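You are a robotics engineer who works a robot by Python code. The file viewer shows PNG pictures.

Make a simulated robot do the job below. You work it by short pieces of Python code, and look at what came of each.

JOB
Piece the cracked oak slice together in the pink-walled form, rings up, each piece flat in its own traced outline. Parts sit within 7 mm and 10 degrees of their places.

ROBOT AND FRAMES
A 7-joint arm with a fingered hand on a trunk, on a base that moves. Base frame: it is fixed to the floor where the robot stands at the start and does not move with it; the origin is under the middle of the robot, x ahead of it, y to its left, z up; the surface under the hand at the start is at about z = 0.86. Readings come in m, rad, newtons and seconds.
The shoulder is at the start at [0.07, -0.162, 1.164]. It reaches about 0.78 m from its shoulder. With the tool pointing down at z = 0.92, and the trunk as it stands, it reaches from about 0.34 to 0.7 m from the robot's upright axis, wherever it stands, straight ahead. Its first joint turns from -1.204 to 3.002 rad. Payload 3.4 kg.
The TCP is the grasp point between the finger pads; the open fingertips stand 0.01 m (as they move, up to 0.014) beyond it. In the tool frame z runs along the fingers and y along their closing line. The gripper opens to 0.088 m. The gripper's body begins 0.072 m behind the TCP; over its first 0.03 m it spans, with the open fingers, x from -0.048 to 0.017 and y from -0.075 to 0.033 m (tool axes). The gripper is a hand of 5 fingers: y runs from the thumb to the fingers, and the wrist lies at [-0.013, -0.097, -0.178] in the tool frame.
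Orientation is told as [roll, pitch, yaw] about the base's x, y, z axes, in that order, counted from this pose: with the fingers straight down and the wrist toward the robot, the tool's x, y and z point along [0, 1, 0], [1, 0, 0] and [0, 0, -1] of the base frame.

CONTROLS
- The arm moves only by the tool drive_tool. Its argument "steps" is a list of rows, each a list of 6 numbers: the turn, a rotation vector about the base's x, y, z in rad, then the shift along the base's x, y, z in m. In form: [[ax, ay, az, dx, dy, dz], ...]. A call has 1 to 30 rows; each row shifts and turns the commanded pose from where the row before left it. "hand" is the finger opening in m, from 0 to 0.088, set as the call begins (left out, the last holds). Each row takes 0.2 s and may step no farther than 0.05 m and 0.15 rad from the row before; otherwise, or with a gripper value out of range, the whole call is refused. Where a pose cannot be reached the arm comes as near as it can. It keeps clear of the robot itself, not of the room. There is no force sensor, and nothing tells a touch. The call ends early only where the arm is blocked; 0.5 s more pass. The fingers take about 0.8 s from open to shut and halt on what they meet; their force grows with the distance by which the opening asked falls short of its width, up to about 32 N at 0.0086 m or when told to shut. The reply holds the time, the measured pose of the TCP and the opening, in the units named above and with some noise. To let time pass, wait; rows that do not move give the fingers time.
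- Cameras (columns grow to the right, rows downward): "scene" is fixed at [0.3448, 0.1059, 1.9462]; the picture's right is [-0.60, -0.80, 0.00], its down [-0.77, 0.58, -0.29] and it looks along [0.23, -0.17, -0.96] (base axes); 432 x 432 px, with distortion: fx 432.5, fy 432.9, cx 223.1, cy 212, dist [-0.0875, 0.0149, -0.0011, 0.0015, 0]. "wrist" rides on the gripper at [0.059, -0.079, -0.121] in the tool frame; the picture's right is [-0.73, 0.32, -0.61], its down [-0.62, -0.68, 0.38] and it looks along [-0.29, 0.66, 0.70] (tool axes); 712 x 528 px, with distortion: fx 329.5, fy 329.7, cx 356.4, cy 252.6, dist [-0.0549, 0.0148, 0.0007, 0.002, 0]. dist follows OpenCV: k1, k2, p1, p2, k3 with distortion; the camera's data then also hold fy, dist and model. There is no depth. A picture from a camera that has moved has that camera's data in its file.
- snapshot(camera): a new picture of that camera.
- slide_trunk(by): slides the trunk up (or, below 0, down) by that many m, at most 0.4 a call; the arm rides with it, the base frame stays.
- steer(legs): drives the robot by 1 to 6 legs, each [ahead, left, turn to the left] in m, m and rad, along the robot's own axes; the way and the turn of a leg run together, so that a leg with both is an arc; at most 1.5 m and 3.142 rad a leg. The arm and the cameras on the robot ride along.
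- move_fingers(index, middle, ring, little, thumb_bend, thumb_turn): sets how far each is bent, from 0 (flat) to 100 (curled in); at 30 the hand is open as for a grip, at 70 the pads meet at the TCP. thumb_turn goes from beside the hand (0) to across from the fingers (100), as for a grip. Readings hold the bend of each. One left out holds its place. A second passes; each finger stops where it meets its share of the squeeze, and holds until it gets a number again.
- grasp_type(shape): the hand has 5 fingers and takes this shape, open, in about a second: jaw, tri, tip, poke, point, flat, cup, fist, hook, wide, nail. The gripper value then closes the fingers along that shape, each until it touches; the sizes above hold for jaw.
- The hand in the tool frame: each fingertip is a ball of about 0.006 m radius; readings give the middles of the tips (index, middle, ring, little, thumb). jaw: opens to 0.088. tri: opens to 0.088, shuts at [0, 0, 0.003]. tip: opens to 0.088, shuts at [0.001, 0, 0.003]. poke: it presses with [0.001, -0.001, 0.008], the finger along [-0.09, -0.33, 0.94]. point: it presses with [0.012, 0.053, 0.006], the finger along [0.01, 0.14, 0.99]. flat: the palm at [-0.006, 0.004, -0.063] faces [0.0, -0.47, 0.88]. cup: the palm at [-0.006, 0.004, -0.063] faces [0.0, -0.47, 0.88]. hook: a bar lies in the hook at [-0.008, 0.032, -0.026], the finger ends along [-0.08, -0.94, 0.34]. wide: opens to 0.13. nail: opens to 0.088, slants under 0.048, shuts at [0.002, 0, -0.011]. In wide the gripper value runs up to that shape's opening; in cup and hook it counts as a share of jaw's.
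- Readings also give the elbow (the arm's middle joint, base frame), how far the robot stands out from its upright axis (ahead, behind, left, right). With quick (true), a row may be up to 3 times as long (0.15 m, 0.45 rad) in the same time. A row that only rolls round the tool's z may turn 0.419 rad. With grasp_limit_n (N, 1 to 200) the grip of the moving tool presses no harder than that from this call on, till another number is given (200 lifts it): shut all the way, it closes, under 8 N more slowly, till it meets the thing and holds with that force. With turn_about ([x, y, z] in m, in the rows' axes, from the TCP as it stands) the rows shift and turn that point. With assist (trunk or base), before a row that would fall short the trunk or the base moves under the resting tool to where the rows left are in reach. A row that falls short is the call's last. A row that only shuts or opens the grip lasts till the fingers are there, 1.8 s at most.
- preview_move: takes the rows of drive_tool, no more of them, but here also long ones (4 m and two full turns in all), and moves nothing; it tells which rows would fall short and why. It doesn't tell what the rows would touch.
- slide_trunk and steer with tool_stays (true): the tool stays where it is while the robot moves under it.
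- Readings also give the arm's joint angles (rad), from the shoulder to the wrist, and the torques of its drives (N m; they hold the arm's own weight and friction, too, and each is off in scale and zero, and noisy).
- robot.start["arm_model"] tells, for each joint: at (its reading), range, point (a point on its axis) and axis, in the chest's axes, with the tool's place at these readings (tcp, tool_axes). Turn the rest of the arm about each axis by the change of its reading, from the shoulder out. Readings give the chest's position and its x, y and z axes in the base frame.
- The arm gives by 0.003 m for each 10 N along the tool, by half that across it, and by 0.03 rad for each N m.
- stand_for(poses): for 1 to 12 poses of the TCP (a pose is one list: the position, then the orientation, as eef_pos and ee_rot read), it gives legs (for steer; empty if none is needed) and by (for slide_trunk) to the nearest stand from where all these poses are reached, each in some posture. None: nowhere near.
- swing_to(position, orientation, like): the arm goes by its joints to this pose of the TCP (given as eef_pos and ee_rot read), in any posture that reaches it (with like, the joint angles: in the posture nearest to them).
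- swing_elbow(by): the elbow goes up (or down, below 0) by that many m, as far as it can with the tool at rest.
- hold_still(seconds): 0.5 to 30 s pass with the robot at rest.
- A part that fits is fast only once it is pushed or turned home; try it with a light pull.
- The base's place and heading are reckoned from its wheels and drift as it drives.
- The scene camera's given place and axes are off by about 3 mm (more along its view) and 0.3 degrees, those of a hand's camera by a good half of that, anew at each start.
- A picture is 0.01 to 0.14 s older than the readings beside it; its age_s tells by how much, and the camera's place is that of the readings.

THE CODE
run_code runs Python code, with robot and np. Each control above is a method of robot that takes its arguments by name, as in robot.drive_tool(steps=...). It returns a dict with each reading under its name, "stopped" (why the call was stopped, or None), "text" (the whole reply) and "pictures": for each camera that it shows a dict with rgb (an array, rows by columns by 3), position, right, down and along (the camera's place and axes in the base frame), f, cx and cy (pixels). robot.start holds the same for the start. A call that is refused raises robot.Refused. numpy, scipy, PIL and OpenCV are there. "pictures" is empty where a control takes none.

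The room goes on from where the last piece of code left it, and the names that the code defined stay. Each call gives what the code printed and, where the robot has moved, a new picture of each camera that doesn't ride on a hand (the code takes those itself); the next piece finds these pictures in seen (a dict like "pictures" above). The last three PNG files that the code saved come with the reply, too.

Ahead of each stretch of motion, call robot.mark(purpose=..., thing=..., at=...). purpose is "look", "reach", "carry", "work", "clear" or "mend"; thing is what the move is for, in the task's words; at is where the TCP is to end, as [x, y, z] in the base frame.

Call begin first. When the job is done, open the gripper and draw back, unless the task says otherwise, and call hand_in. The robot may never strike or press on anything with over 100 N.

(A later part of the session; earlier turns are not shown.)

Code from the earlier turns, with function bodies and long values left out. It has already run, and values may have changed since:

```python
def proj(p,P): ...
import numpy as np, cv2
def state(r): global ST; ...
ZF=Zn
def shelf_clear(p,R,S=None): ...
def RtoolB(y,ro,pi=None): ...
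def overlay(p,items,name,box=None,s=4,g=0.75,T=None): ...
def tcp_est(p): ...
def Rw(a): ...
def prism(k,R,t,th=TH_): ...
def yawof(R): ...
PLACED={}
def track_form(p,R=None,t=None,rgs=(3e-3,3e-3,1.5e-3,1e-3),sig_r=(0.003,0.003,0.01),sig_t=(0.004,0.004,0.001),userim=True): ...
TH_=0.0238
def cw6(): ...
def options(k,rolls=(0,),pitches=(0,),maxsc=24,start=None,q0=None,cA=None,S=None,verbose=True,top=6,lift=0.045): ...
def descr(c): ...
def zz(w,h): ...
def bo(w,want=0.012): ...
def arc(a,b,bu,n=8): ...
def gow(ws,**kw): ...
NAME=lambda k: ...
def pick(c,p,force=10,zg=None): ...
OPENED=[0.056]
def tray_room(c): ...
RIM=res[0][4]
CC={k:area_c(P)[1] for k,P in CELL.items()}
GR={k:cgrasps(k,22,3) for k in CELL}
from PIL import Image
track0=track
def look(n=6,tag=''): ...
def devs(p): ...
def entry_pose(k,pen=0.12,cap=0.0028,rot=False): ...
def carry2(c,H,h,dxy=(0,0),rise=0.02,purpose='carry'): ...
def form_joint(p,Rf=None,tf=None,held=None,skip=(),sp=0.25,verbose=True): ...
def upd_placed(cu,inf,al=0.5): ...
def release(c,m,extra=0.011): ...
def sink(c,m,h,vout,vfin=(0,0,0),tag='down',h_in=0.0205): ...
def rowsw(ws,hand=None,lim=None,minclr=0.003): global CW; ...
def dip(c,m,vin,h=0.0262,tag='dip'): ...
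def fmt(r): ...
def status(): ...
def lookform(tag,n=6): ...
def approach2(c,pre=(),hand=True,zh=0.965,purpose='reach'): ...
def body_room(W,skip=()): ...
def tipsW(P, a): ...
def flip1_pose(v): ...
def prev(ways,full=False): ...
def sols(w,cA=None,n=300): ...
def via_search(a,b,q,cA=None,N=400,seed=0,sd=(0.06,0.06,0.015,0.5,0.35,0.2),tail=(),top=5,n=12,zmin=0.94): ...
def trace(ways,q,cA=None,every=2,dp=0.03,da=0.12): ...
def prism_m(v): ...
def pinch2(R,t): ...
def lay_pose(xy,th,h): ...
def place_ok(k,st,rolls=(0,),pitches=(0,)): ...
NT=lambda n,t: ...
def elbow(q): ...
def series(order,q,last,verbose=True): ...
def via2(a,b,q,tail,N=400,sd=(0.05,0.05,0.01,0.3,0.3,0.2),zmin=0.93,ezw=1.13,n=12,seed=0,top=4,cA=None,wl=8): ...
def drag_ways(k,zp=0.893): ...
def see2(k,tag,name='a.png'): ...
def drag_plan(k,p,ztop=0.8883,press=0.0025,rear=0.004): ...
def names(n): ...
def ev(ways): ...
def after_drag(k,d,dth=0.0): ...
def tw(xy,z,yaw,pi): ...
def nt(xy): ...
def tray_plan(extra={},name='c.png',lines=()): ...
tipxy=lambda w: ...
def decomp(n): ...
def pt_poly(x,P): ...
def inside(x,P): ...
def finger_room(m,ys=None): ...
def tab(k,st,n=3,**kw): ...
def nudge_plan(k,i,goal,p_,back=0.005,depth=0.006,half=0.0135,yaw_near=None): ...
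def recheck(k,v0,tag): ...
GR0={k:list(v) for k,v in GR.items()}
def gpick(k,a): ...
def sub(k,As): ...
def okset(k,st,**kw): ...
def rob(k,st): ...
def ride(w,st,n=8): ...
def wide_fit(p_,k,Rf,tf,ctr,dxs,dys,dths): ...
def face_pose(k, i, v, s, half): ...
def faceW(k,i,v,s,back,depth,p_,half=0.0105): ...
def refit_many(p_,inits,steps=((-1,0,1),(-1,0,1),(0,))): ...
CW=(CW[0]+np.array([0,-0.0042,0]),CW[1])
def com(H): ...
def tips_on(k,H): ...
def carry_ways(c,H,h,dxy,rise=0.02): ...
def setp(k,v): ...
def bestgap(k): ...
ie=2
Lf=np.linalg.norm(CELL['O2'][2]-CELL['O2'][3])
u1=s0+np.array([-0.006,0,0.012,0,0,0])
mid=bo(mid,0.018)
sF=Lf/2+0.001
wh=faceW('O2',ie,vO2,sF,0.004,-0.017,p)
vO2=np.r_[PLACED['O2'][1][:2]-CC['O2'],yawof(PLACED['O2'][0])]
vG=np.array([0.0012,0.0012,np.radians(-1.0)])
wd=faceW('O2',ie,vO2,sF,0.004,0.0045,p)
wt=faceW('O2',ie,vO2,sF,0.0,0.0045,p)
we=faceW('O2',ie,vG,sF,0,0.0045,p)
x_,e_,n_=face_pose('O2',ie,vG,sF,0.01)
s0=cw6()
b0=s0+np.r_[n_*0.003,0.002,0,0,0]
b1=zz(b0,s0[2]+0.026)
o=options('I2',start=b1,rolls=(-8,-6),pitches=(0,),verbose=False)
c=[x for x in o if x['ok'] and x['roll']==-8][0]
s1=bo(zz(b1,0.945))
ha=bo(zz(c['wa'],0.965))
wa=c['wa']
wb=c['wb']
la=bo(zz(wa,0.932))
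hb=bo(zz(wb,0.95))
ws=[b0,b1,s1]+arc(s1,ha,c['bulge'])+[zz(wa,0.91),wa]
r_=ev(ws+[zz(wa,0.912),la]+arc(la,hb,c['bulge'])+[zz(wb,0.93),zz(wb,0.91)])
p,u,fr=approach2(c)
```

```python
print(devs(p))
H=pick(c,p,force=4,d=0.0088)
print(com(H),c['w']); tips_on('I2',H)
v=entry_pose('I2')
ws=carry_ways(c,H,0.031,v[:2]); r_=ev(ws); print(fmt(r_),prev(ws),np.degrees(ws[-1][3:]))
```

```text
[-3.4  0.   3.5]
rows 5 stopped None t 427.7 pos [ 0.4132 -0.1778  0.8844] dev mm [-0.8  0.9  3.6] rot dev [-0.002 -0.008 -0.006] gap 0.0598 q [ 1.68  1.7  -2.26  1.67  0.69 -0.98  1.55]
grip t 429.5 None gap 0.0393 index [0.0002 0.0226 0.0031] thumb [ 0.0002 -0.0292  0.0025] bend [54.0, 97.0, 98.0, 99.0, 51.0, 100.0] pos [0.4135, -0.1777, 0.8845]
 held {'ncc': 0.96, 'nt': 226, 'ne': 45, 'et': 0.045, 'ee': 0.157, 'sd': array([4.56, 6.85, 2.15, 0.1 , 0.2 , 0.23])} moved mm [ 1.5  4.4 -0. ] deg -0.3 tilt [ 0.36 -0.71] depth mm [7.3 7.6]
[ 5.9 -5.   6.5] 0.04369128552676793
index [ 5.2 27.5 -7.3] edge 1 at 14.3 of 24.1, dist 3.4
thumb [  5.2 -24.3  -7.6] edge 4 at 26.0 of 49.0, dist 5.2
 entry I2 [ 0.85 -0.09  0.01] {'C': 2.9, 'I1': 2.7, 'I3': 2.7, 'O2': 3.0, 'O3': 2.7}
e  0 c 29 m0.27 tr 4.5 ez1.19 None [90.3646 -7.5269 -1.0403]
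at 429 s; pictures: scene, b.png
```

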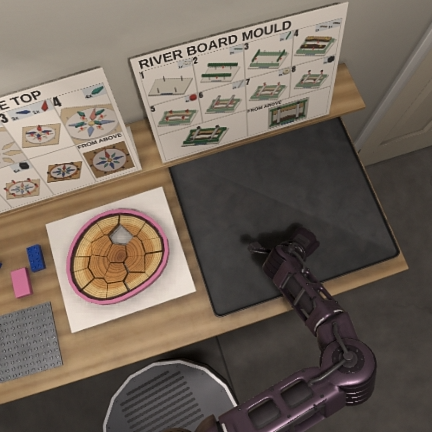

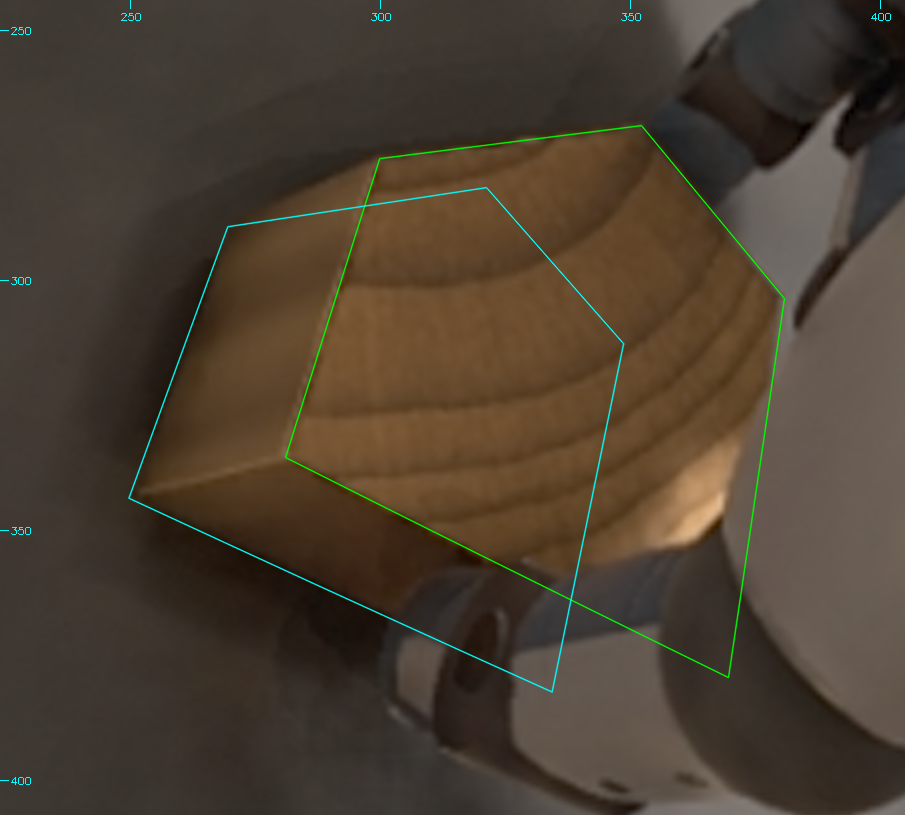

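```python
m=carry2(c,H,0.0315,v[:2])
print(com(m[5])); xt,Rt=tcp_est(m[0]); print(shelf_clear(xt[None],Rt[None]))
```

```text
rows 27 stopped None t 436.1 pos [0.7052 0.1674 0.93  ] dev mm [-1.   1.2  2.9] rot dev [ 0.009  0.004 -0.007] gap 0.0386 q [ 1.39  0.79 -1.7   1.09  2.29 -1.14 -1.7 ]
 joint nl 0 nr 198 med e 0.12 shift [ 0.02  5.13 -0.24] rot [-0.05  0.21  0.58] vs lines [-0.01  0.09  0.03]
   {'I5': ((-0.1, 0.1, -0.1), (0.99, 285)), 'C': ((-0.1, 0.1, 0.0), (0.99, 237)), 'I4': ((0.0, 0.1, 0.0), (0.99, 233)), 'I6': ((-0.0, -0.0, 0.0), (0.98, 305)), 'I3': ((0.1, 0.0, 0.0), (0.99, 236)), 'O9': ((-0.1, 0.1, 0.2), (0.98, 345)), 'O5': ((-0.0, 0.1, -0.1), (0.99, 187)), 'O6': ((0.1, 0.2, 0.1), (0.99, 214)), 'O8': ((-0.0, 0.0, -0.0), (0.99, 225)), 'O4': ((-0.2, 0.1, -0.1), (0.99, 230)), 'I1': ((-0.1, -0.1, 0.0), (0.97, 156)), 'O3': ((-0.2, -0.1, -0.1), (0.98, 348)), 'O7': ((-0.0, 0.1, 0.2), (0.98, 243)), 'O12': ((-0.1, 0.2, 0.0), (0.88, 105)), 'O11': ((0.0, -0.0, -0.0), (0.92, 197)), 'O10': ((-0.1, 0.1, 0.0), (0.96, 257))} unused {'O1': (0.74, 26), 'O2': (0.7, 23)}
 piece {'ncc': 0.94, 'nt': 222, 'ne': 47, 'et': 0.045, 'ee': 0.114} slip [-0.28 -0.26  0.51] [-0.33 -1.41 -0.19]
 piece vs cell mm [ 1.18  0.07 31.54] deg [ 0.8  -1.33 -0.29]
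 gap 0.0386 depth [7.1 7.5] dev [-1.4  0.6  1.7]
 gaps now {'C': 3.3, 'I1': 2.0, 'I3': 3.6, 'O2': 2.0, 'O3': 2.9}
[ 5.4 -5.2  7. ]
[0.0302]
at 436 s; pictures: scene, c.png
```

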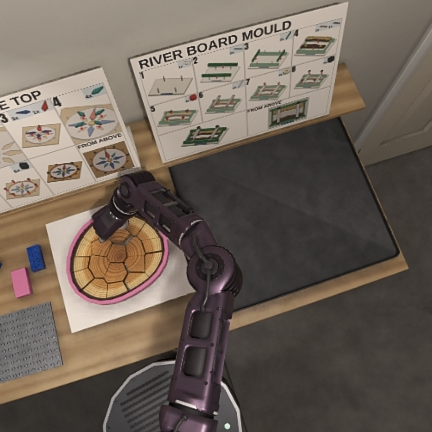

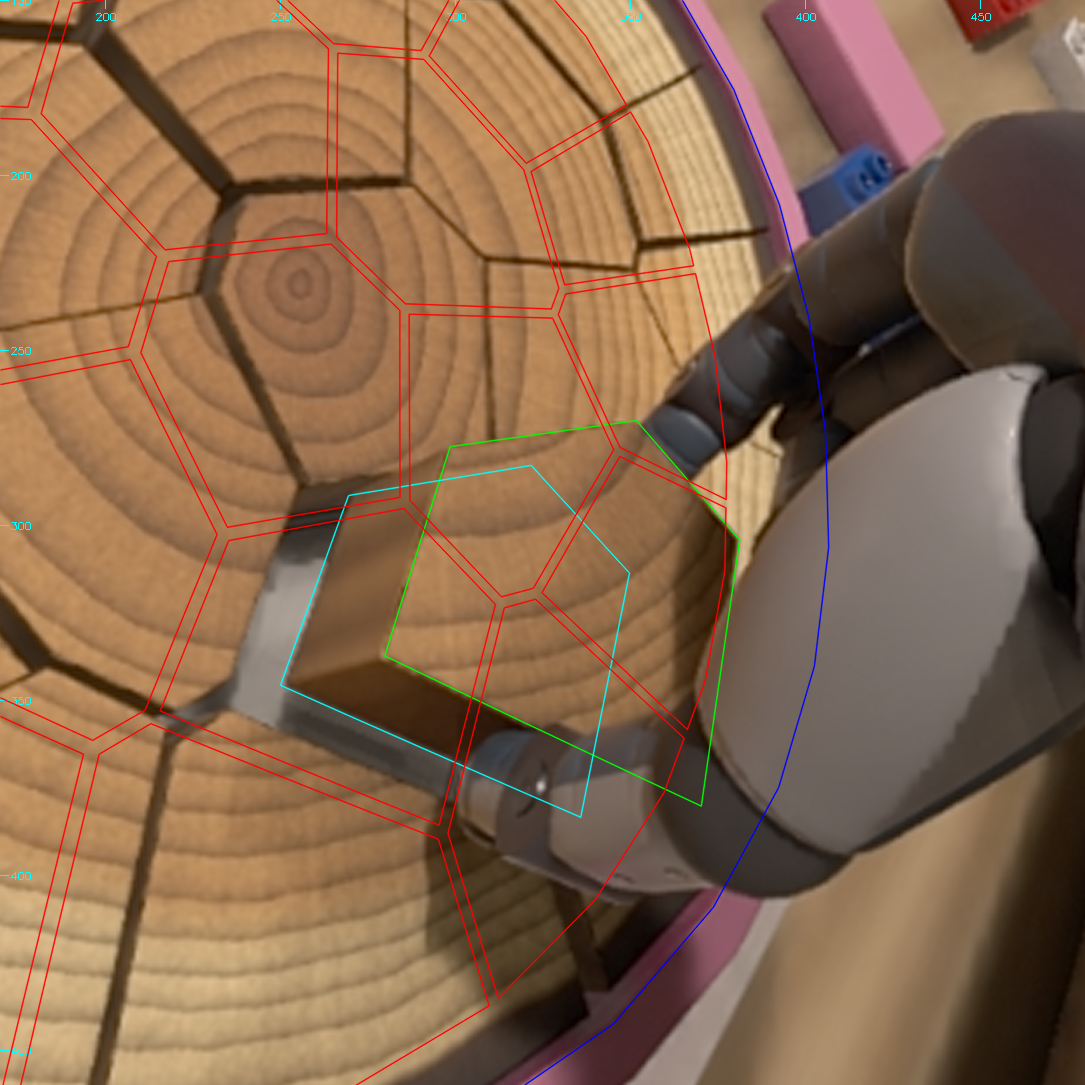

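```python
v=entry_pose('I2')
m=dip(c,m,v[:2],h=0.0258)
finger_room(m,[0.034])
```

```text
entry I2 [ 0.9  -0.14  0.  ] {'C': 3.0, 'I1': 2.7, 'I3': 2.7, 'O2': 3.0, 'O3': 2.7}
 move mm [-0.4 -0.3 -5.9] deg [0.3 1.3 0.8]
rows 3 stopped None t 437.0 pos [0.7054 0.1664 0.9247] dev mm [-0.4  0.4  3.5] gap 0.0386 q [ 1.39  0.76 -1.71  1.06  2.28 -1.16 -1.7 ]
 joint nl 0 nr 197 med e 0.11 shift [1.15 5.76 0.79] rot [0.08 0.16 0.45] vs lines [-0.02  0.06  0.01]
   {'I5': ((-0.1, 0.1, -0.0), (0.99, 285)), 'C': ((-0.0, 0.0, -0.0), (0.99, 239)), 'I4': ((0.0, 0.0, 0.0), (0.99, 233)), 'I6': ((-0.0, 0.0, 0.1), (0.98, 305)), 'I3': ((0.0, 0.0, -0.0), (0.99, 236)), 'O9': ((-0.0, 0.1, 0.1), (0.98, 345)), 'O5': ((-0.0, 0.1, -0.0), (0.99, 196)), 'O6': ((0.0, 0.1, 0.0), (0.99, 228)), 'O8': ((-0.0, 0.0, -0.0), (0.99, 225)), 'O4': ((-0.1, 0.0, -0.1), (0.99, 230)), 'O1': ((-0.0, 0.0, -0.0), (0.79, 21)), 'I1': ((-0.0, -0.0, 0.0), (0.97, 151)), 'O3': ((-0.1, -0.0, -0.1), (0.98, 336)), 'O7': ((-0.0, 0.0, 0.2), (0.98, 243)), 'O12': ((-0.1, 0.1, 0.0), (0.82, 79)), 'O11': ((0.0, -0.0, -0.1), (0.92, 197)), 'O10': ((-0.1, 0.1, 0.0), (0.96, 257))} unused {'O2': (0.66, 25)}
 piece {'ncc': 0.94, 'nt': 219, 'ne': 46, 'et': 0.044, 'ee': 0.111} slip [-0.01  0.02  0.04] [ 0.   -0.   -0.03]
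 piece vs cell mm [ 1.04 -0.28 26.63] deg [ 0.   -0.02  0.23]
 gaps now {'C': 3.2, 'I1': 2.7, 'I3': 2.9, 'O2': 2.8, 'O3': 2.5}
 dev [-0.3  0.9  3.6] depth [7.1 7.5] [54.0, 98.0, 100.0, 100.0, 50.0, 100.0]
index 0 [704.1 183.2 921.3] I1 -6.9 wall 59.3 | index 0.02 [702.  189.  941.2] I1 -16.0 wall 58.2 | 
thumb 0 [704.1 131.8 920.9] O3 -8.5 wall 32.8 | thumb 0.02 [702.  125.6 940.7] O3 -17.8 wall 25.5 | 
index34 0 [704.4 194.6 921. ] I1 -18.3 wall 59.3 | index34 0.02 [702.2 200.4 941. ] I1 -26.1 wall 56.9 | 
thumb34 0 [704.3 126.6 920.7] O3 -13.7 wall 28.5 | thumb34 0.02 [702.2 120.4 940.6] O3 -22.9 wall 21.2 |
at 437 s; pictures: scene, c.png
```

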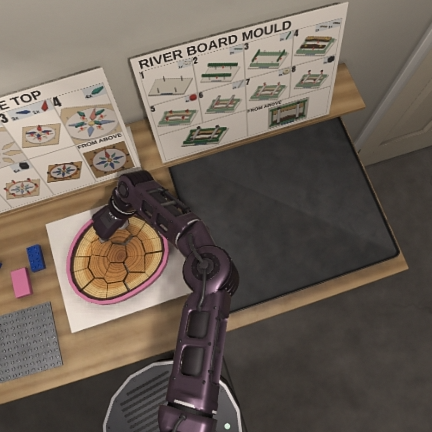

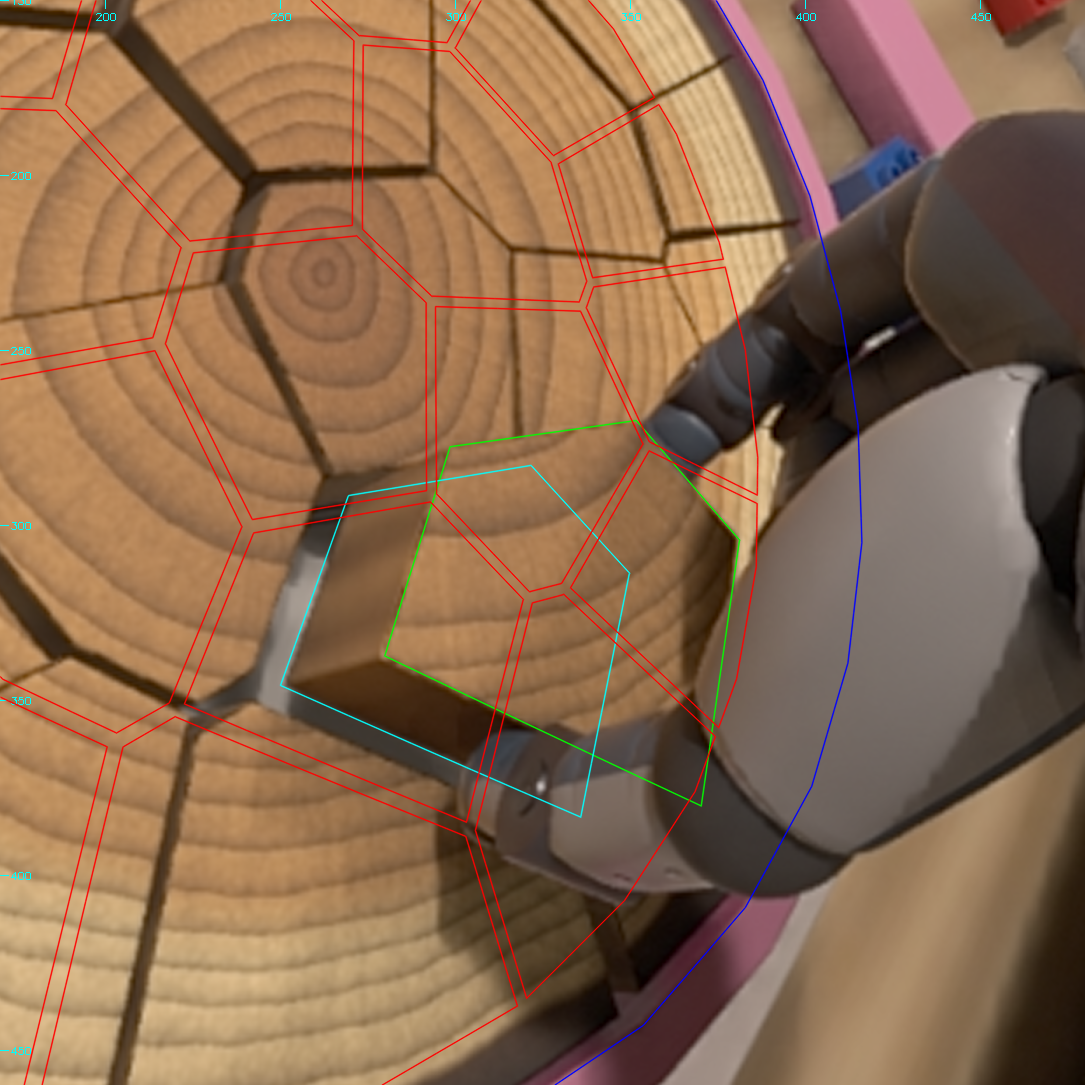

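```python
m=sink(c,m,0.016,np.array([0.0009,-0.0002,0]),np.array([0.0007,-0.0001,0]))
```

```text
move mm [-0.1  0.1  0. ] [ -0.4   0.2 -10.6] deg [-0.2  0.   0. ]
rows 4 stopped None t 438.3 pos [0.704  0.1663 0.9133] dev mm [-1.5  0.2  2.7] gap 0.0387 q [ 1.36  0.75 -1.7   1.03  2.28 -1.16 -1.72]
 joint nl 0 nr 196 med e 0.13 shift [0.99 4.91 0.01] rot [-0.02  0.17  0.53] vs lines [-0.    0.05  0.01]
   {'I5': ((-0.0, 0.1, -0.2), (0.99, 285)), 'C': ((-0.1, 0.0, -0.0), (0.99, 245)), 'I4': ((-0.0, 0.0, 0.0), (0.99, 233)), 'I6': ((0.0, 0.0, -0.1), (0.98, 305)), 'I3': ((0.0, 0.0, 0.0), (0.99, 230)), 'O9': ((-0.1, 0.0, 0.1), (0.98, 345)), 'O5': ((-0.0, 0.0, -0.0), (0.99, 196)), 'O6': ((-0.0, 0.0, 0.0), (0.99, 228)), 'O8': ((-0.0, -0.0, -0.0), (0.99, 225)), 'O4': ((-0.1, 0.0, -0.1), (0.99, 230)), 'I1': ((-0.0, 0.1, -0.0), (0.94, 147)), 'O3': ((-0.1, -0.0, -0.1), (0.97, 307)), 'O7': ((-0.0, -0.0, 0.1), (0.98, 243)), 'O11': ((-0.0, 0.1, -0.0), (0.91, 197)), 'O10': ((-0.1, 0.1, 0.0), (0.96, 257))} unused {'O1': (0.33, 8), 'O12': (0.66, 55), 'O2': (0.83, 14)}
 piece {'ncc': 0.94, 'nt': 220, 'ne': 47, 'et': 0.043, 'ee': 0.128} slip [-0.02  0.07  0.06] [-0.04 -0.18  0.04]
 piece vs cell mm [ 0.84 -0.77 15.24] deg [ 0.02 -0.21  0.16]
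 gaps now {'C': 3.5, 'I1': 3.2, 'I3': 2.6, 'O2': 3.1, 'O3': 2.1}
 dev [-0.3 -0.6  2.2] depth [7.1 7.5] [54.0, 98.0, 100.0, 100.0, 50.0, 100.0]
at 438 s; pictures: scene, c.png
```

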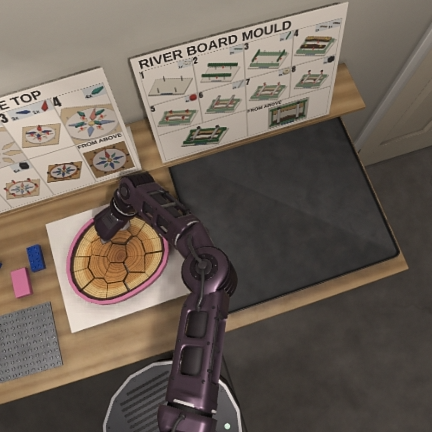

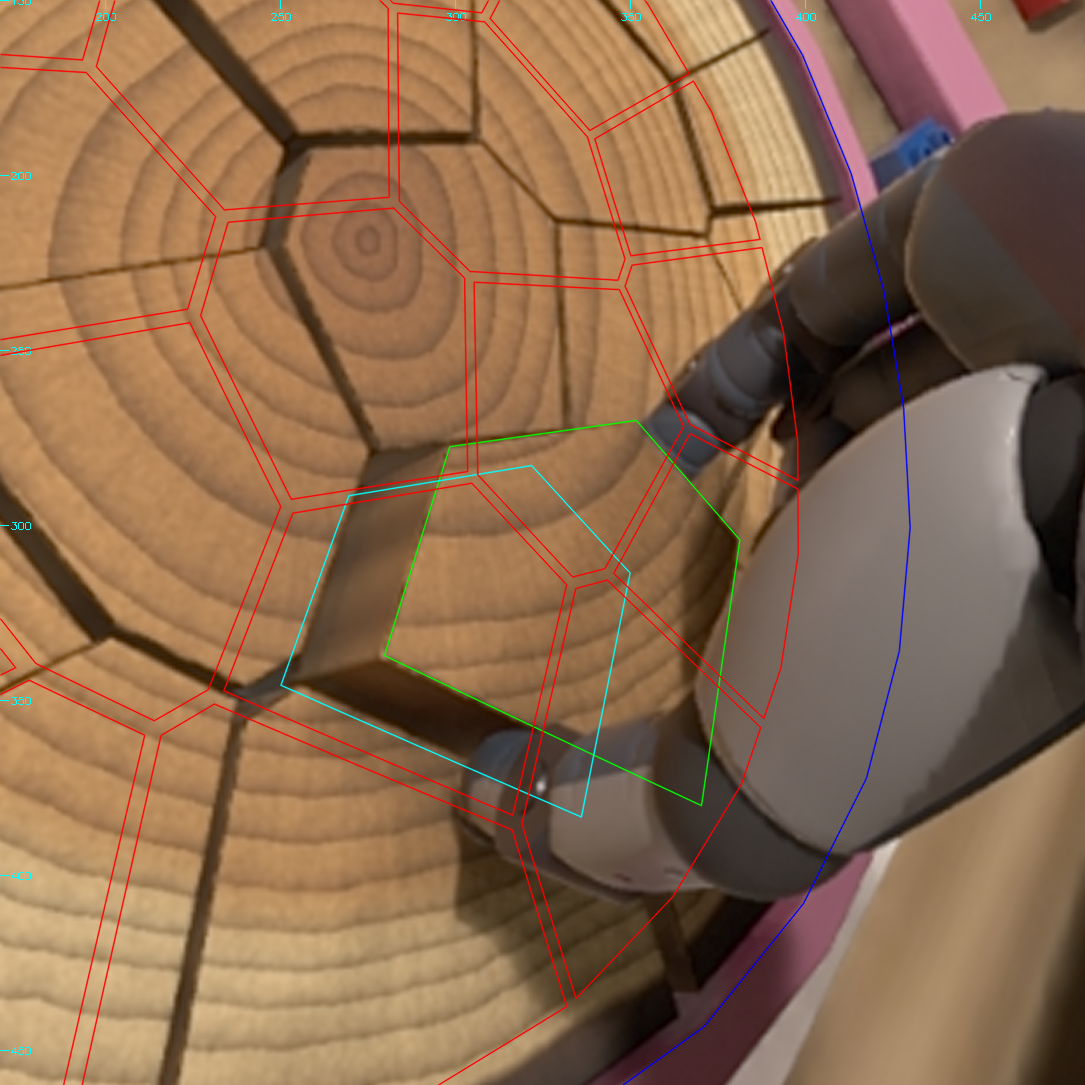

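```python
p=release(c,m,extra=0.012)
```

```text
grip t 439.7 None gap 0.0561 index [0.0004 0.0351 0.0029] thumb [-0.0006 -0.0346  0.0022] bend [44.0, 93.0, 97.0, 97.0, 44.0, 100.0] pos [0.704, 0.1663, 0.9135]
 joint nl 0 nr 195 med e 0.13 shift [0.91 4.87 0.1 ] rot [-0.04  0.18  0.53] vs lines [-0.09  0.    0.01]
   {'I5': ((0.0, 0.1, -0.1), (0.99, 285)), 'C': ((-0.0, 0.0, -0.0), (0.99, 248)), 'I4': ((-0.2, 0.1, -0.2), (0.99, 233)), 'I6': ((0.0, 0.0, -0.1), (0.98, 305)), 'I3': ((-0.1, -0.2, 0.1), (0.98, 236)), 'O9': ((-0.1, 0.0, 0.1), (0.98, 345)), 'O5': ((-0.0, 0.0, -0.0), (0.99, 196)), 'O6': ((0.0, 0.0, 0.0), (0.99, 228)), 'O8': ((-0.0, -0.0, 0.0), (0.99, 225)), 'O4': ((-0.1, 0.0, -0.0), (0.99, 230)), 'I1': ((-0.1, 0.1, 0.0), (0.9, 178)), 'O3': ((-0.0, 0.0, -0.0), (0.98, 283)), 'O7': ((-0.0, -0.0, 0.1), (0.98, 243)), 'O11': ((-0.0, 0.1, -0.0), (0.92, 197)), 'O10': ((-0.0, 0.1, -0.0), (0.96, 257))} unused {'O1': (0.4, 2), 'O12': (0.59, 34), 'O2': (0.7, 43)}
 flat fit {'ncc': 0.98, 'nt': 256, 'ne': 63, 'et': 0.03, 'ee': 0.139}
 piece vs cell mm [-2.19 -0.74 -0.  ] deg [-0.02  0.01  0.61]
 free fit {'ncc': 0.98, 'nt': 256, 'ne': 63, 'et': 0.032, 'ee': 0.135}
 piece vs cell mm [-2.24 -0.81  0.19] deg [-0.29  0.43  0.65]
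 lies at [-2.19 -0.74] deg 0.61 {'C': 1.1, 'I1': 3.5, 'I3': -0.2, 'O2': 5.9, 'O3': 2.5}
at 440 s; pictures: scene, d.png
```

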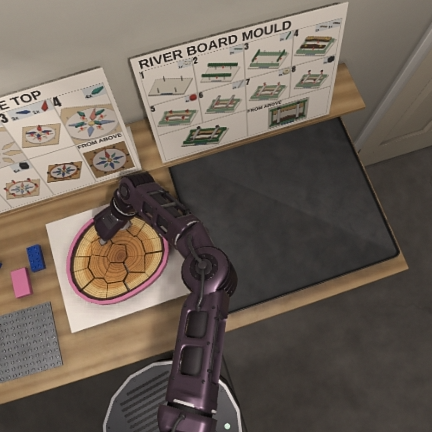

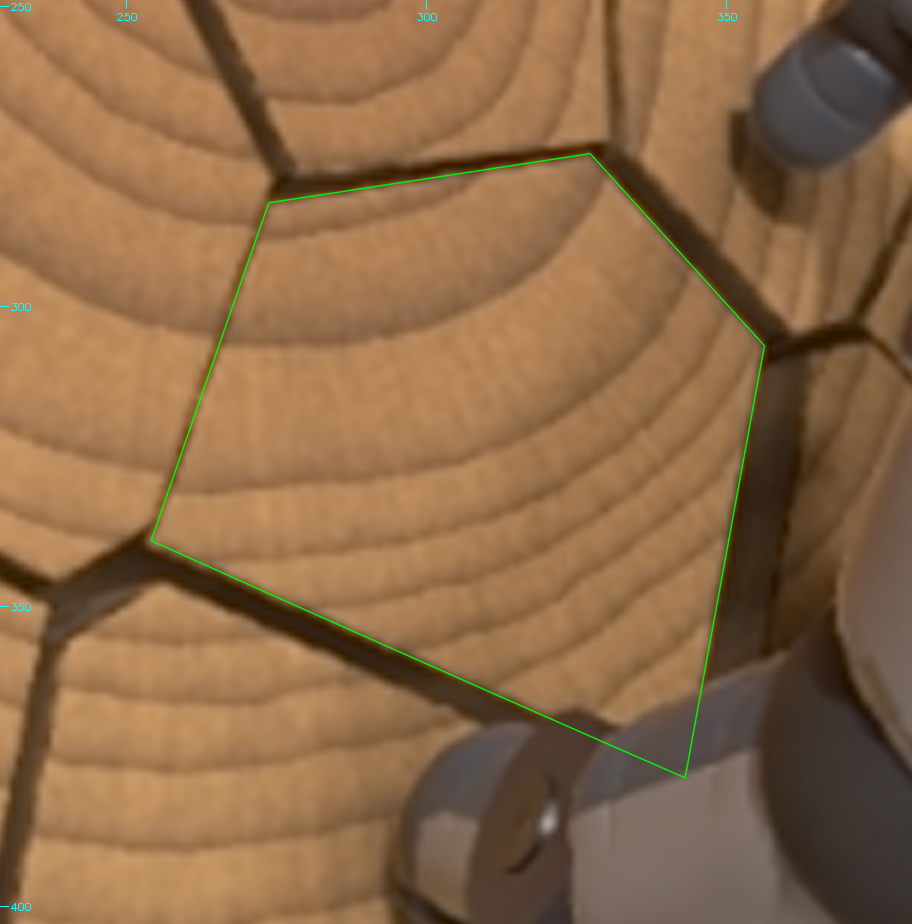

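```python
status()
xt,Rt=tcp_est(p)
cam_t=Rt.T@(np.array(p['position'])-xt); axs={a:Rt.T@np.array(p[a]) for a in('right','down','along')}
def fakecam(w):
    R=Rw(w[3:]); q={k_:p[k_] for k_ in('f','cx','cy','fy','dist','model')}; q['position']=w[:3]+R@cam_t
    for a in axs: q[a]=R@axs[a]
    return q
X=np.c_[RIM,np.full(len(RIM),ZF+0.0267)]@p['F'][0].T+p['F'][1]
best=[]
for x in np.arange(0.56,0.70,0.02):
  for y in np.arange(0.02,0.20,0.02):
    for z in (1.0,1.03,1.06):
      for yw in (20,35,50,65):
        w=np.r_[x,y,z,np.radians(yw),0,0]
        if shelf_clear(w[None,:3],RtoolB(*w[None,3:].T))[0]<0.04: continue
        uv=proj(fakecam(w),X)
        mar=min(uv[:,0].min(),528-uv[:,1].max(),uv[:,1].min())
        # keep left of the thumb and index
        d=min(np.linalg.norm(uv-[300,380],axis=1).min()-25,np.linalg.norm(uv-[365,270],axis=1).min()-25,(np.where(uv[:,1]>250,300,350)-uv[:,0]).min())
        size=np.ptp(uv,axis=0).min()
        if mar>8 and d>0: best.append((size-200*np.linalg.norm(w[:3]-CW[0]),x,y,z,yw,mar,d,size))
best.sort(reverse=True)
for b in best[:8]: print(np.round(b,3))
```

```text
I5   [0.3 1.2] -1.9 deg {'C': 1.8, 'I4': 4.5, 'I6': -0.1, 'O7': 4.2, 'O8': 2.2, 'O9': 2.2}
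C    [0.2 0.8] -0.2 deg {'I1': 1.4, 'I2': 1.1, 'I3': 2.0, 'I4': 3.2, 'I5': 1.8, 'I6': 0.7}
I4   [-0.  -1.9] 0.5 deg {'C': 3.2, 'I3': -0.1, 'I5': 4.5, 'O6': 1.4, 'O7': 3.2}
I6   [-0.1 -0.4] 0.2 deg {'C': 0.7, 'I1': 1.0, 'I5': -0.1, 'O9': 3.0, 'O10': 3.3, 'O11': 2.9, 'O12': 2.0}
I3   [-0.4  0.9] 1.2 deg {'C': 2.0, 'I2': -0.2, 'I4': -0.1, 'O3': 3.8, 'O4': 1.7, 'O5': 2.3, 'O6': 3.4}
O9   [-0.   1.6] -0.5 deg {'I5': 2.2, 'I6': 3.0, 'O8': 1.1, 'O10': 3.4, 'W': 0.3}
O5   [ 1.1 -0.4] -0.1 deg {'I3': 2.3, 'O4': 0.1, 'O6': 4.2, 'W': 1.5}
O6   [-1.5 -0.3] 0.2 deg {'I3': 3.4, 'I4': 1.4, 'O5': 4.2, 'O7': 0.8, 'W': 0.0}
O8   [0.4 2.1] -0.9 deg {'I5': 2.2, 'O7': 5.6, 'O9': 1.1, 'W': 1.1}
O4   [-0.1  1.3] 0.1 deg {'I3': 1.7, 'O3': 2.0, 'O5': 0.1, 'W': 2.9}
O1   [-0.3  1. ] 0.2 deg {'I1': 1.9, 'O2': 0.8, 'O12': 0.5, 'W': 1.6}
I1   [-0.3  0.7] 0.0 deg {'C': 1.4, 'I2': 3.5, 'I6': 1.0, 'O1': 1.9, 'O2': 2.4, 'O12': 0.8}
O3   [ 0.8 -0.9] 0.0 deg {'I2': 2.5, 'I3': 3.8, 'O2': 4.7, 'O4': 2.0, 'W': 0.5}
O7   [-1.3 -1.5] 0.2 deg {'I4': 3.2, 'I5': 4.2, 'O6': 0.8, 'O8': 5.6, 'W': 0.2}
O12  [-0.1 -0.5] 0.5 deg {'I1': 0.8, 'I6': 2.0, 'O1': 0.5, 'O11': 1.6, 'W': 1.8}
O11  [0.6 0.8] -1.3 deg {'I6': 2.9, 'O10': 1.0, 'O12': 1.6, 'W': 0.3}
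O10  [1.8 1.1] -1.2 deg {'I6': 3.3, 'O9': 3.4, 'O11': 1.0, 'W': 0.1}
O2   [1.5 2.1] 0.0 deg {'I1': 2.4, 'I2': 5.9, 'O1': 0.8, 'O3': 4.7, 'W': 0.4}
I2   [-2.2 -0.7] 0.6 deg {'C': 1.1, 'I1': 3.5, 'I3': -0.2, 'O2': 5.9, 'O3': 2.5}
[261.024   0.66    0.04    1.     35.      8.674   5.887 293.256]
[237.27    0.66    0.04    1.03   35.     15.698   9.241 273.18 ]
[236.319   0.6     0.04    1.     20.     12.774   9.792 273.751]
[225.758   0.66    0.02    1.03   35.      8.668  30.856 264.583]
[225.112   0.66    0.06    1.06   35.     27.837   8.484 262.879]
[221.929   0.64    0.04    1.03   35.     55.129   3.653 259.054]
[215.338   0.66    0.04    1.06   35.     21.313  23.478 255.489]
[214.298   0.62    0.06    1.06   20.     18.178   6.751 254.743]
at 440 s; pictures: none, as the robot has not moved
```

```python
wf=np.r_[0.61,0.035,1.035,np.radians(26),0,0]
uv=proj(fakecam(wf),X); print(uv.min(0),uv.max(0))
s0=cw6(); u1=zz(s0,s0[2]+0.03); u2_=np.r_[0.665,0.13,0.985,np.radians(65),np.radians(-5),0]
ways=[u1,u2_,wf]; r_=ev(ways); print(fmt(r_),prev(ways)); assert r_[1]<0.002 and r_[2]>0.02
robot.mark(purpose='clear',thing=NAME('I2'),at=[float(x) for x in wf[:3]])
gow(ways,hand=0.088,v0=0.012)
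p=look(10,'final')
Rf,tf,fi=track_form(p); Rf,tf,cu,inf=form_joint(p,Rf,tf); upd_placed(cu,inf); p['F']=(Rf,tf)
overlay(p,[i for k in PLACED for i in prism(k,Rf,Rf@np.r_[CC[k],ZF+TH_]+tf)[:1]],'c.png',box=(0,150,350,528),s=3,g=0.7)
Image.fromarray(np.clip(p['rgb'],0,255).astype(np.uint8)).resize((1424,1056),Image.LANCZOS).save('a.png')
print(ST['finger_gap'],ST['eef_pos'])
```

```text
[52.0354 50.4795] [312.2953 298.1291]
e  0 c 27 m0.23 tr 1.9 ez1.18 None
rows 13 stopped None t 443.4 pos [0.6105 0.0354 1.0387] dev mm [0.5 0.4 3.7] rot dev [ 0.003 -0.002  0.   ] gap 0.0813 q [ 1.73  1.44 -1.78  1.73  1.81 -0.9  -0.39]
 joint nl 0 nr 355 med e 0.11 shift [1.43 6.58 0.44] rot [0.04 0.06 0.45] vs lines [-0.05 -0.13  0.12]
   {'I5': ((0.0, -0.1, 0.0), (0.99, 285)), 'C': ((0.0, -0.0, 0.0), (0.98, 248)), 'I4': ((-0.1, 0.0, -0.1), (0.99, 233)), 'I6': ((0.0, -0.0, 0.1), (0.96, 305)), 'I3': ((-0.1, -0.1, 0.0), (0.98, 236)), 'O9': ((0.1, 0.0, -0.0), (0.99, 345)), 'O5': ((-0.1, -0.1, 0.1), (0.98, 220)), 'O6': ((-0.1, -0.1, -0.0), (0.98, 293)), 'O8': ((-0.0, -0.0, -0.0), (0.99, 225)), 'O4': ((-0.0, -0.1, 0.0), (0.99, 230)), 'O1': ((0.1, 0.1, -0.1), (0.94, 236)), 'I1': ((0.1, 0.0, -0.0), (0.94, 272)), 'O3': ((-0.0, -0.0, -0.0), (0.97, 353)), 'O7': ((-0.1, -0.0, -0.0), (0.98, 243)), 'O12': ((0.0, 0.2, -0.0), (0.93, 241)), 'O11': ((0.1, -0.0, -0.0), (0.9, 186)), 'O10': ((-0.0, 0.0, 0.0), (0.95, 257)), 'O2': ((-0.0, -0.1, 0.1), (0.94, 274)), 'I2': ((-0.0, -0.1, 0.0), (0.96, 257))} unused {}
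0.0813 [0.6105, 0.0354, 1.0387]
at 444 s; pictures: scene, c.png, a.png
```

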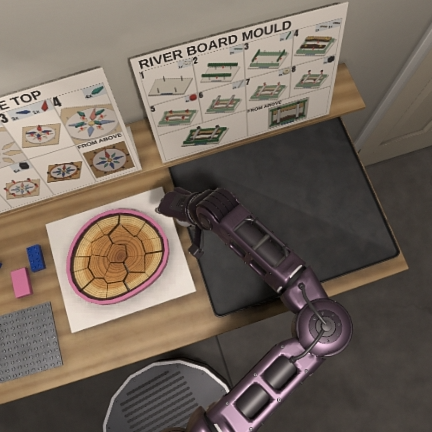

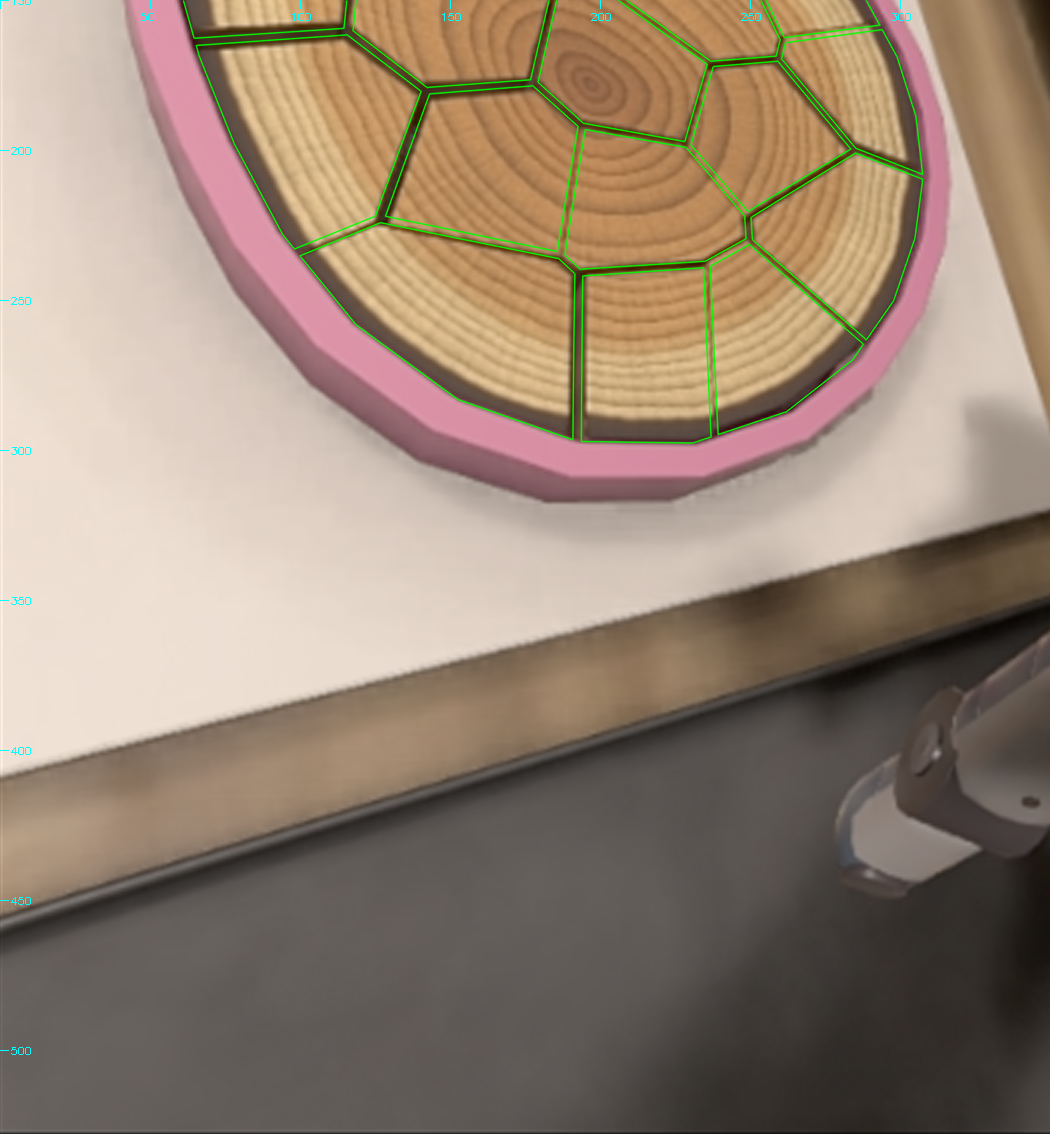

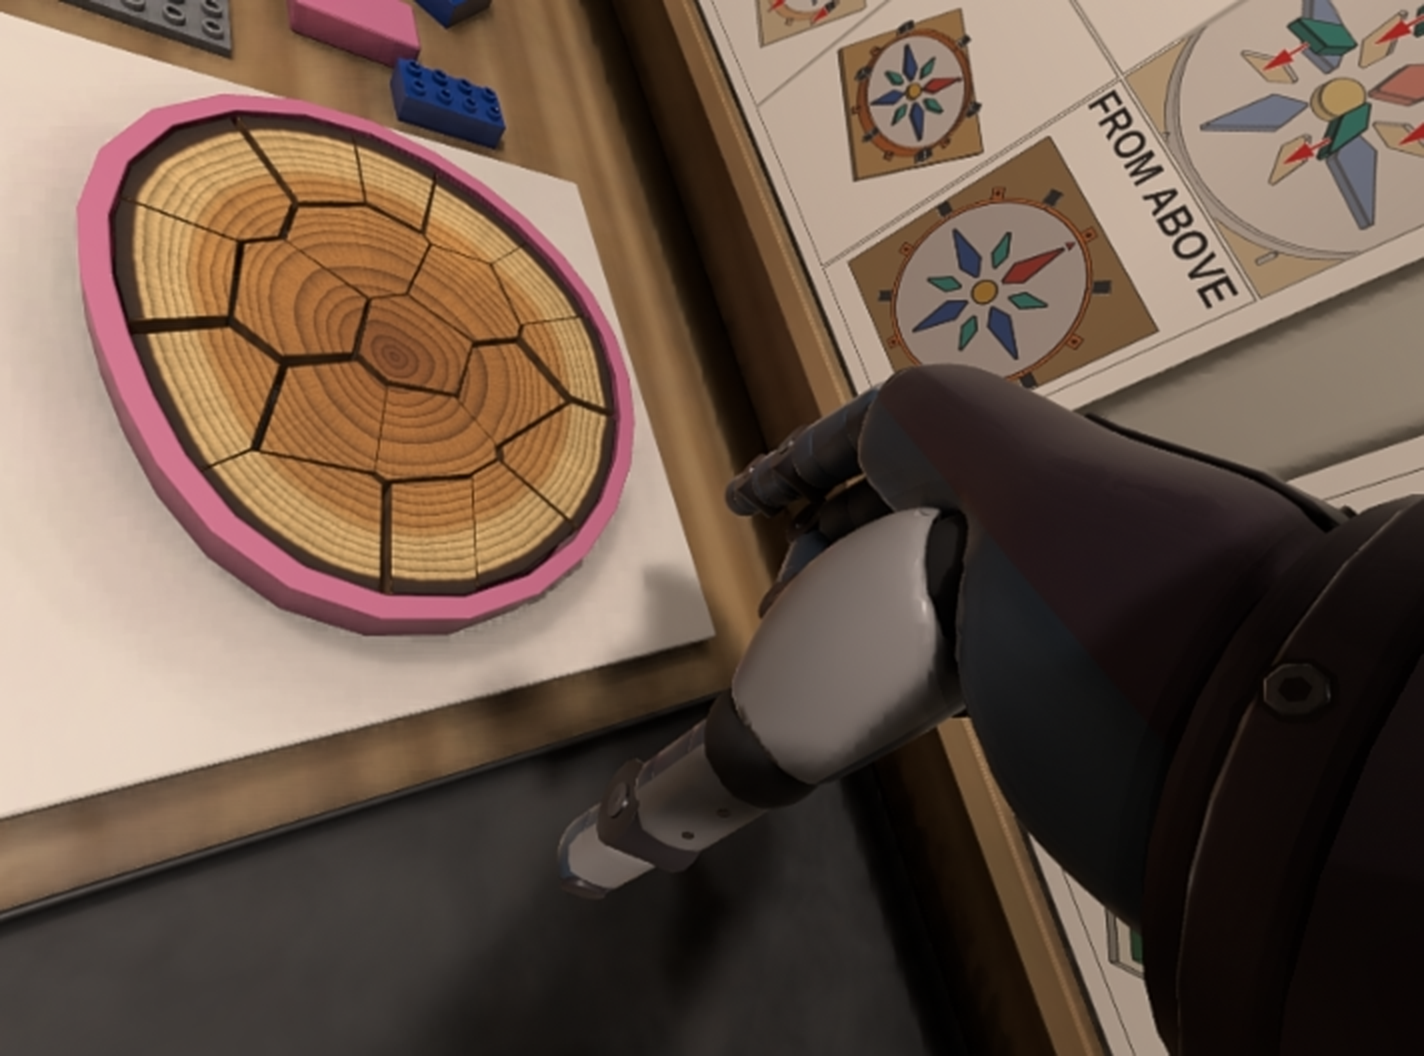

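```python
for k in PLACED:
    R_,t_=PLACED[k]
    R1,t1,inf=track0(p,k,Rf@R_,Rf@t_+tf,(0.08,0.08,1),(0.05,0.05,0.004),False,True)
    l=Rf.T@(t1-tf); Rl=Rf.T@R1
    print(k.ljust(4),'off %.1f mm'%(np.linalg.norm(t_[:2]-CC[k])*1e3),'turn %.1f'%np.degrees(yawof(R_)),'| free fit: dz %.1f mm tilt %.1f deg ncc %.2f'%((l[2]-ZF-TH_)*1e3,np.degrees(np.arccos(Rl[2,2])),inf['ncc']))
a=np.asarray(robot.start['pictures']['scene']['rgb']); b=np.asarray(robot.snapshot(camera='scene')['pictures']['scene']['rgb'])
Image.fromarray(np.concatenate([a,b],1).astype(np.uint8)).resize((1728,864),Image.LANCZOS).save('b.png')
```

```text
I5   off 1.2 mm turn -1.9 | free fit: dz 0.4 mm tilt 0.5 deg ncc 0.99
C    off 0.8 mm turn -0.2 | free fit: dz -0.3 mm tilt 0.2 deg ncc 0.98
I4   off 1.9 mm turn 0.5 | free fit: dz 0.6 mm tilt 0.5 deg ncc 0.99
I6   off 0.4 mm turn 0.3 | free fit: dz -1.5 mm tilt 0.4 deg ncc 0.96
I3   off 0.9 mm turn 1.2 | free fit: dz 0.4 mm tilt 0.1 deg ncc 0.99
O9   off 1.6 mm turn -0.5 | free fit: dz -0.4 mm tilt 0.7 deg ncc 0.99
O5   off 1.2 mm turn -0.1 | free fit: dz 3.5 mm tilt 0.8 deg ncc 0.98
O6   off 1.6 mm turn 0.2 | free fit: dz 2.1 mm tilt 1.0 deg ncc 0.99
O8   off 2.2 mm turn -1.0 | free fit: dz 0.5 mm tilt 0.6 deg ncc 0.99
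O4   off 1.3 mm turn 0.2 | free fit: dz 0.2 mm tilt 0.9 deg ncc 0.99
O1   off 1.1 mm turn 0.1 | free fit: dz -4.6 mm tilt 2.2 deg ncc 0.93
I1   off 0.8 mm turn -0.0 | free fit: dz -1.4 mm tilt 0.9 deg ncc 0.94
O3   off 1.2 mm turn 0.0 | free fit: dz 1.8 mm tilt 0.1 deg ncc 0.98
O7   off 2.0 mm turn 0.2 | free fit: dz 2.4 mm tilt 1.5 deg ncc 0.98
O12  off 0.4 mm turn 0.5 | free fit: dz 2.3 mm tilt 0.8 deg ncc 0.94
O11  off 1.0 mm turn -1.3 | free fit: dz -2.6 mm tilt 1.6 deg ncc 0.92
O10  off 2.1 mm turn -1.2 | free fit: dz -1.3 mm tilt 1.1 deg ncc 0.96
O2   off 2.5 mm turn 0.1 | free fit: dz 0.4 mm tilt 0.7 deg ncc 0.94
I2   off 2.3 mm turn 0.6 | free fit: dz -0.1 mm tilt 0.1 deg ncc 0.96
at 446 s; pictures: b.png
```

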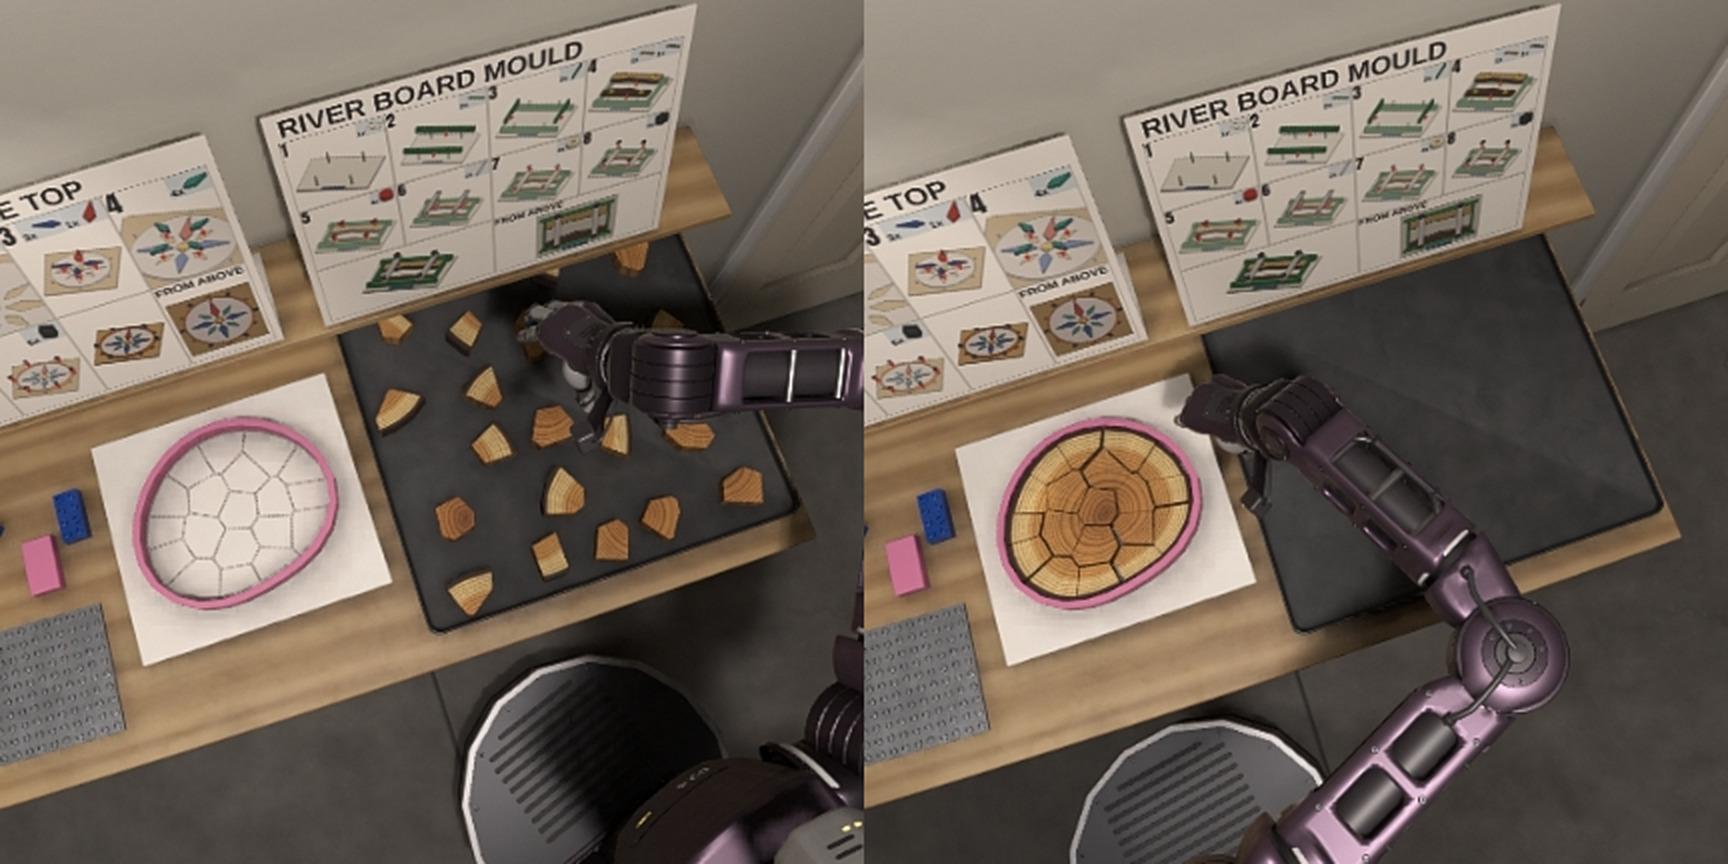

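Request:
hand_in()

```text
Handed in.
```

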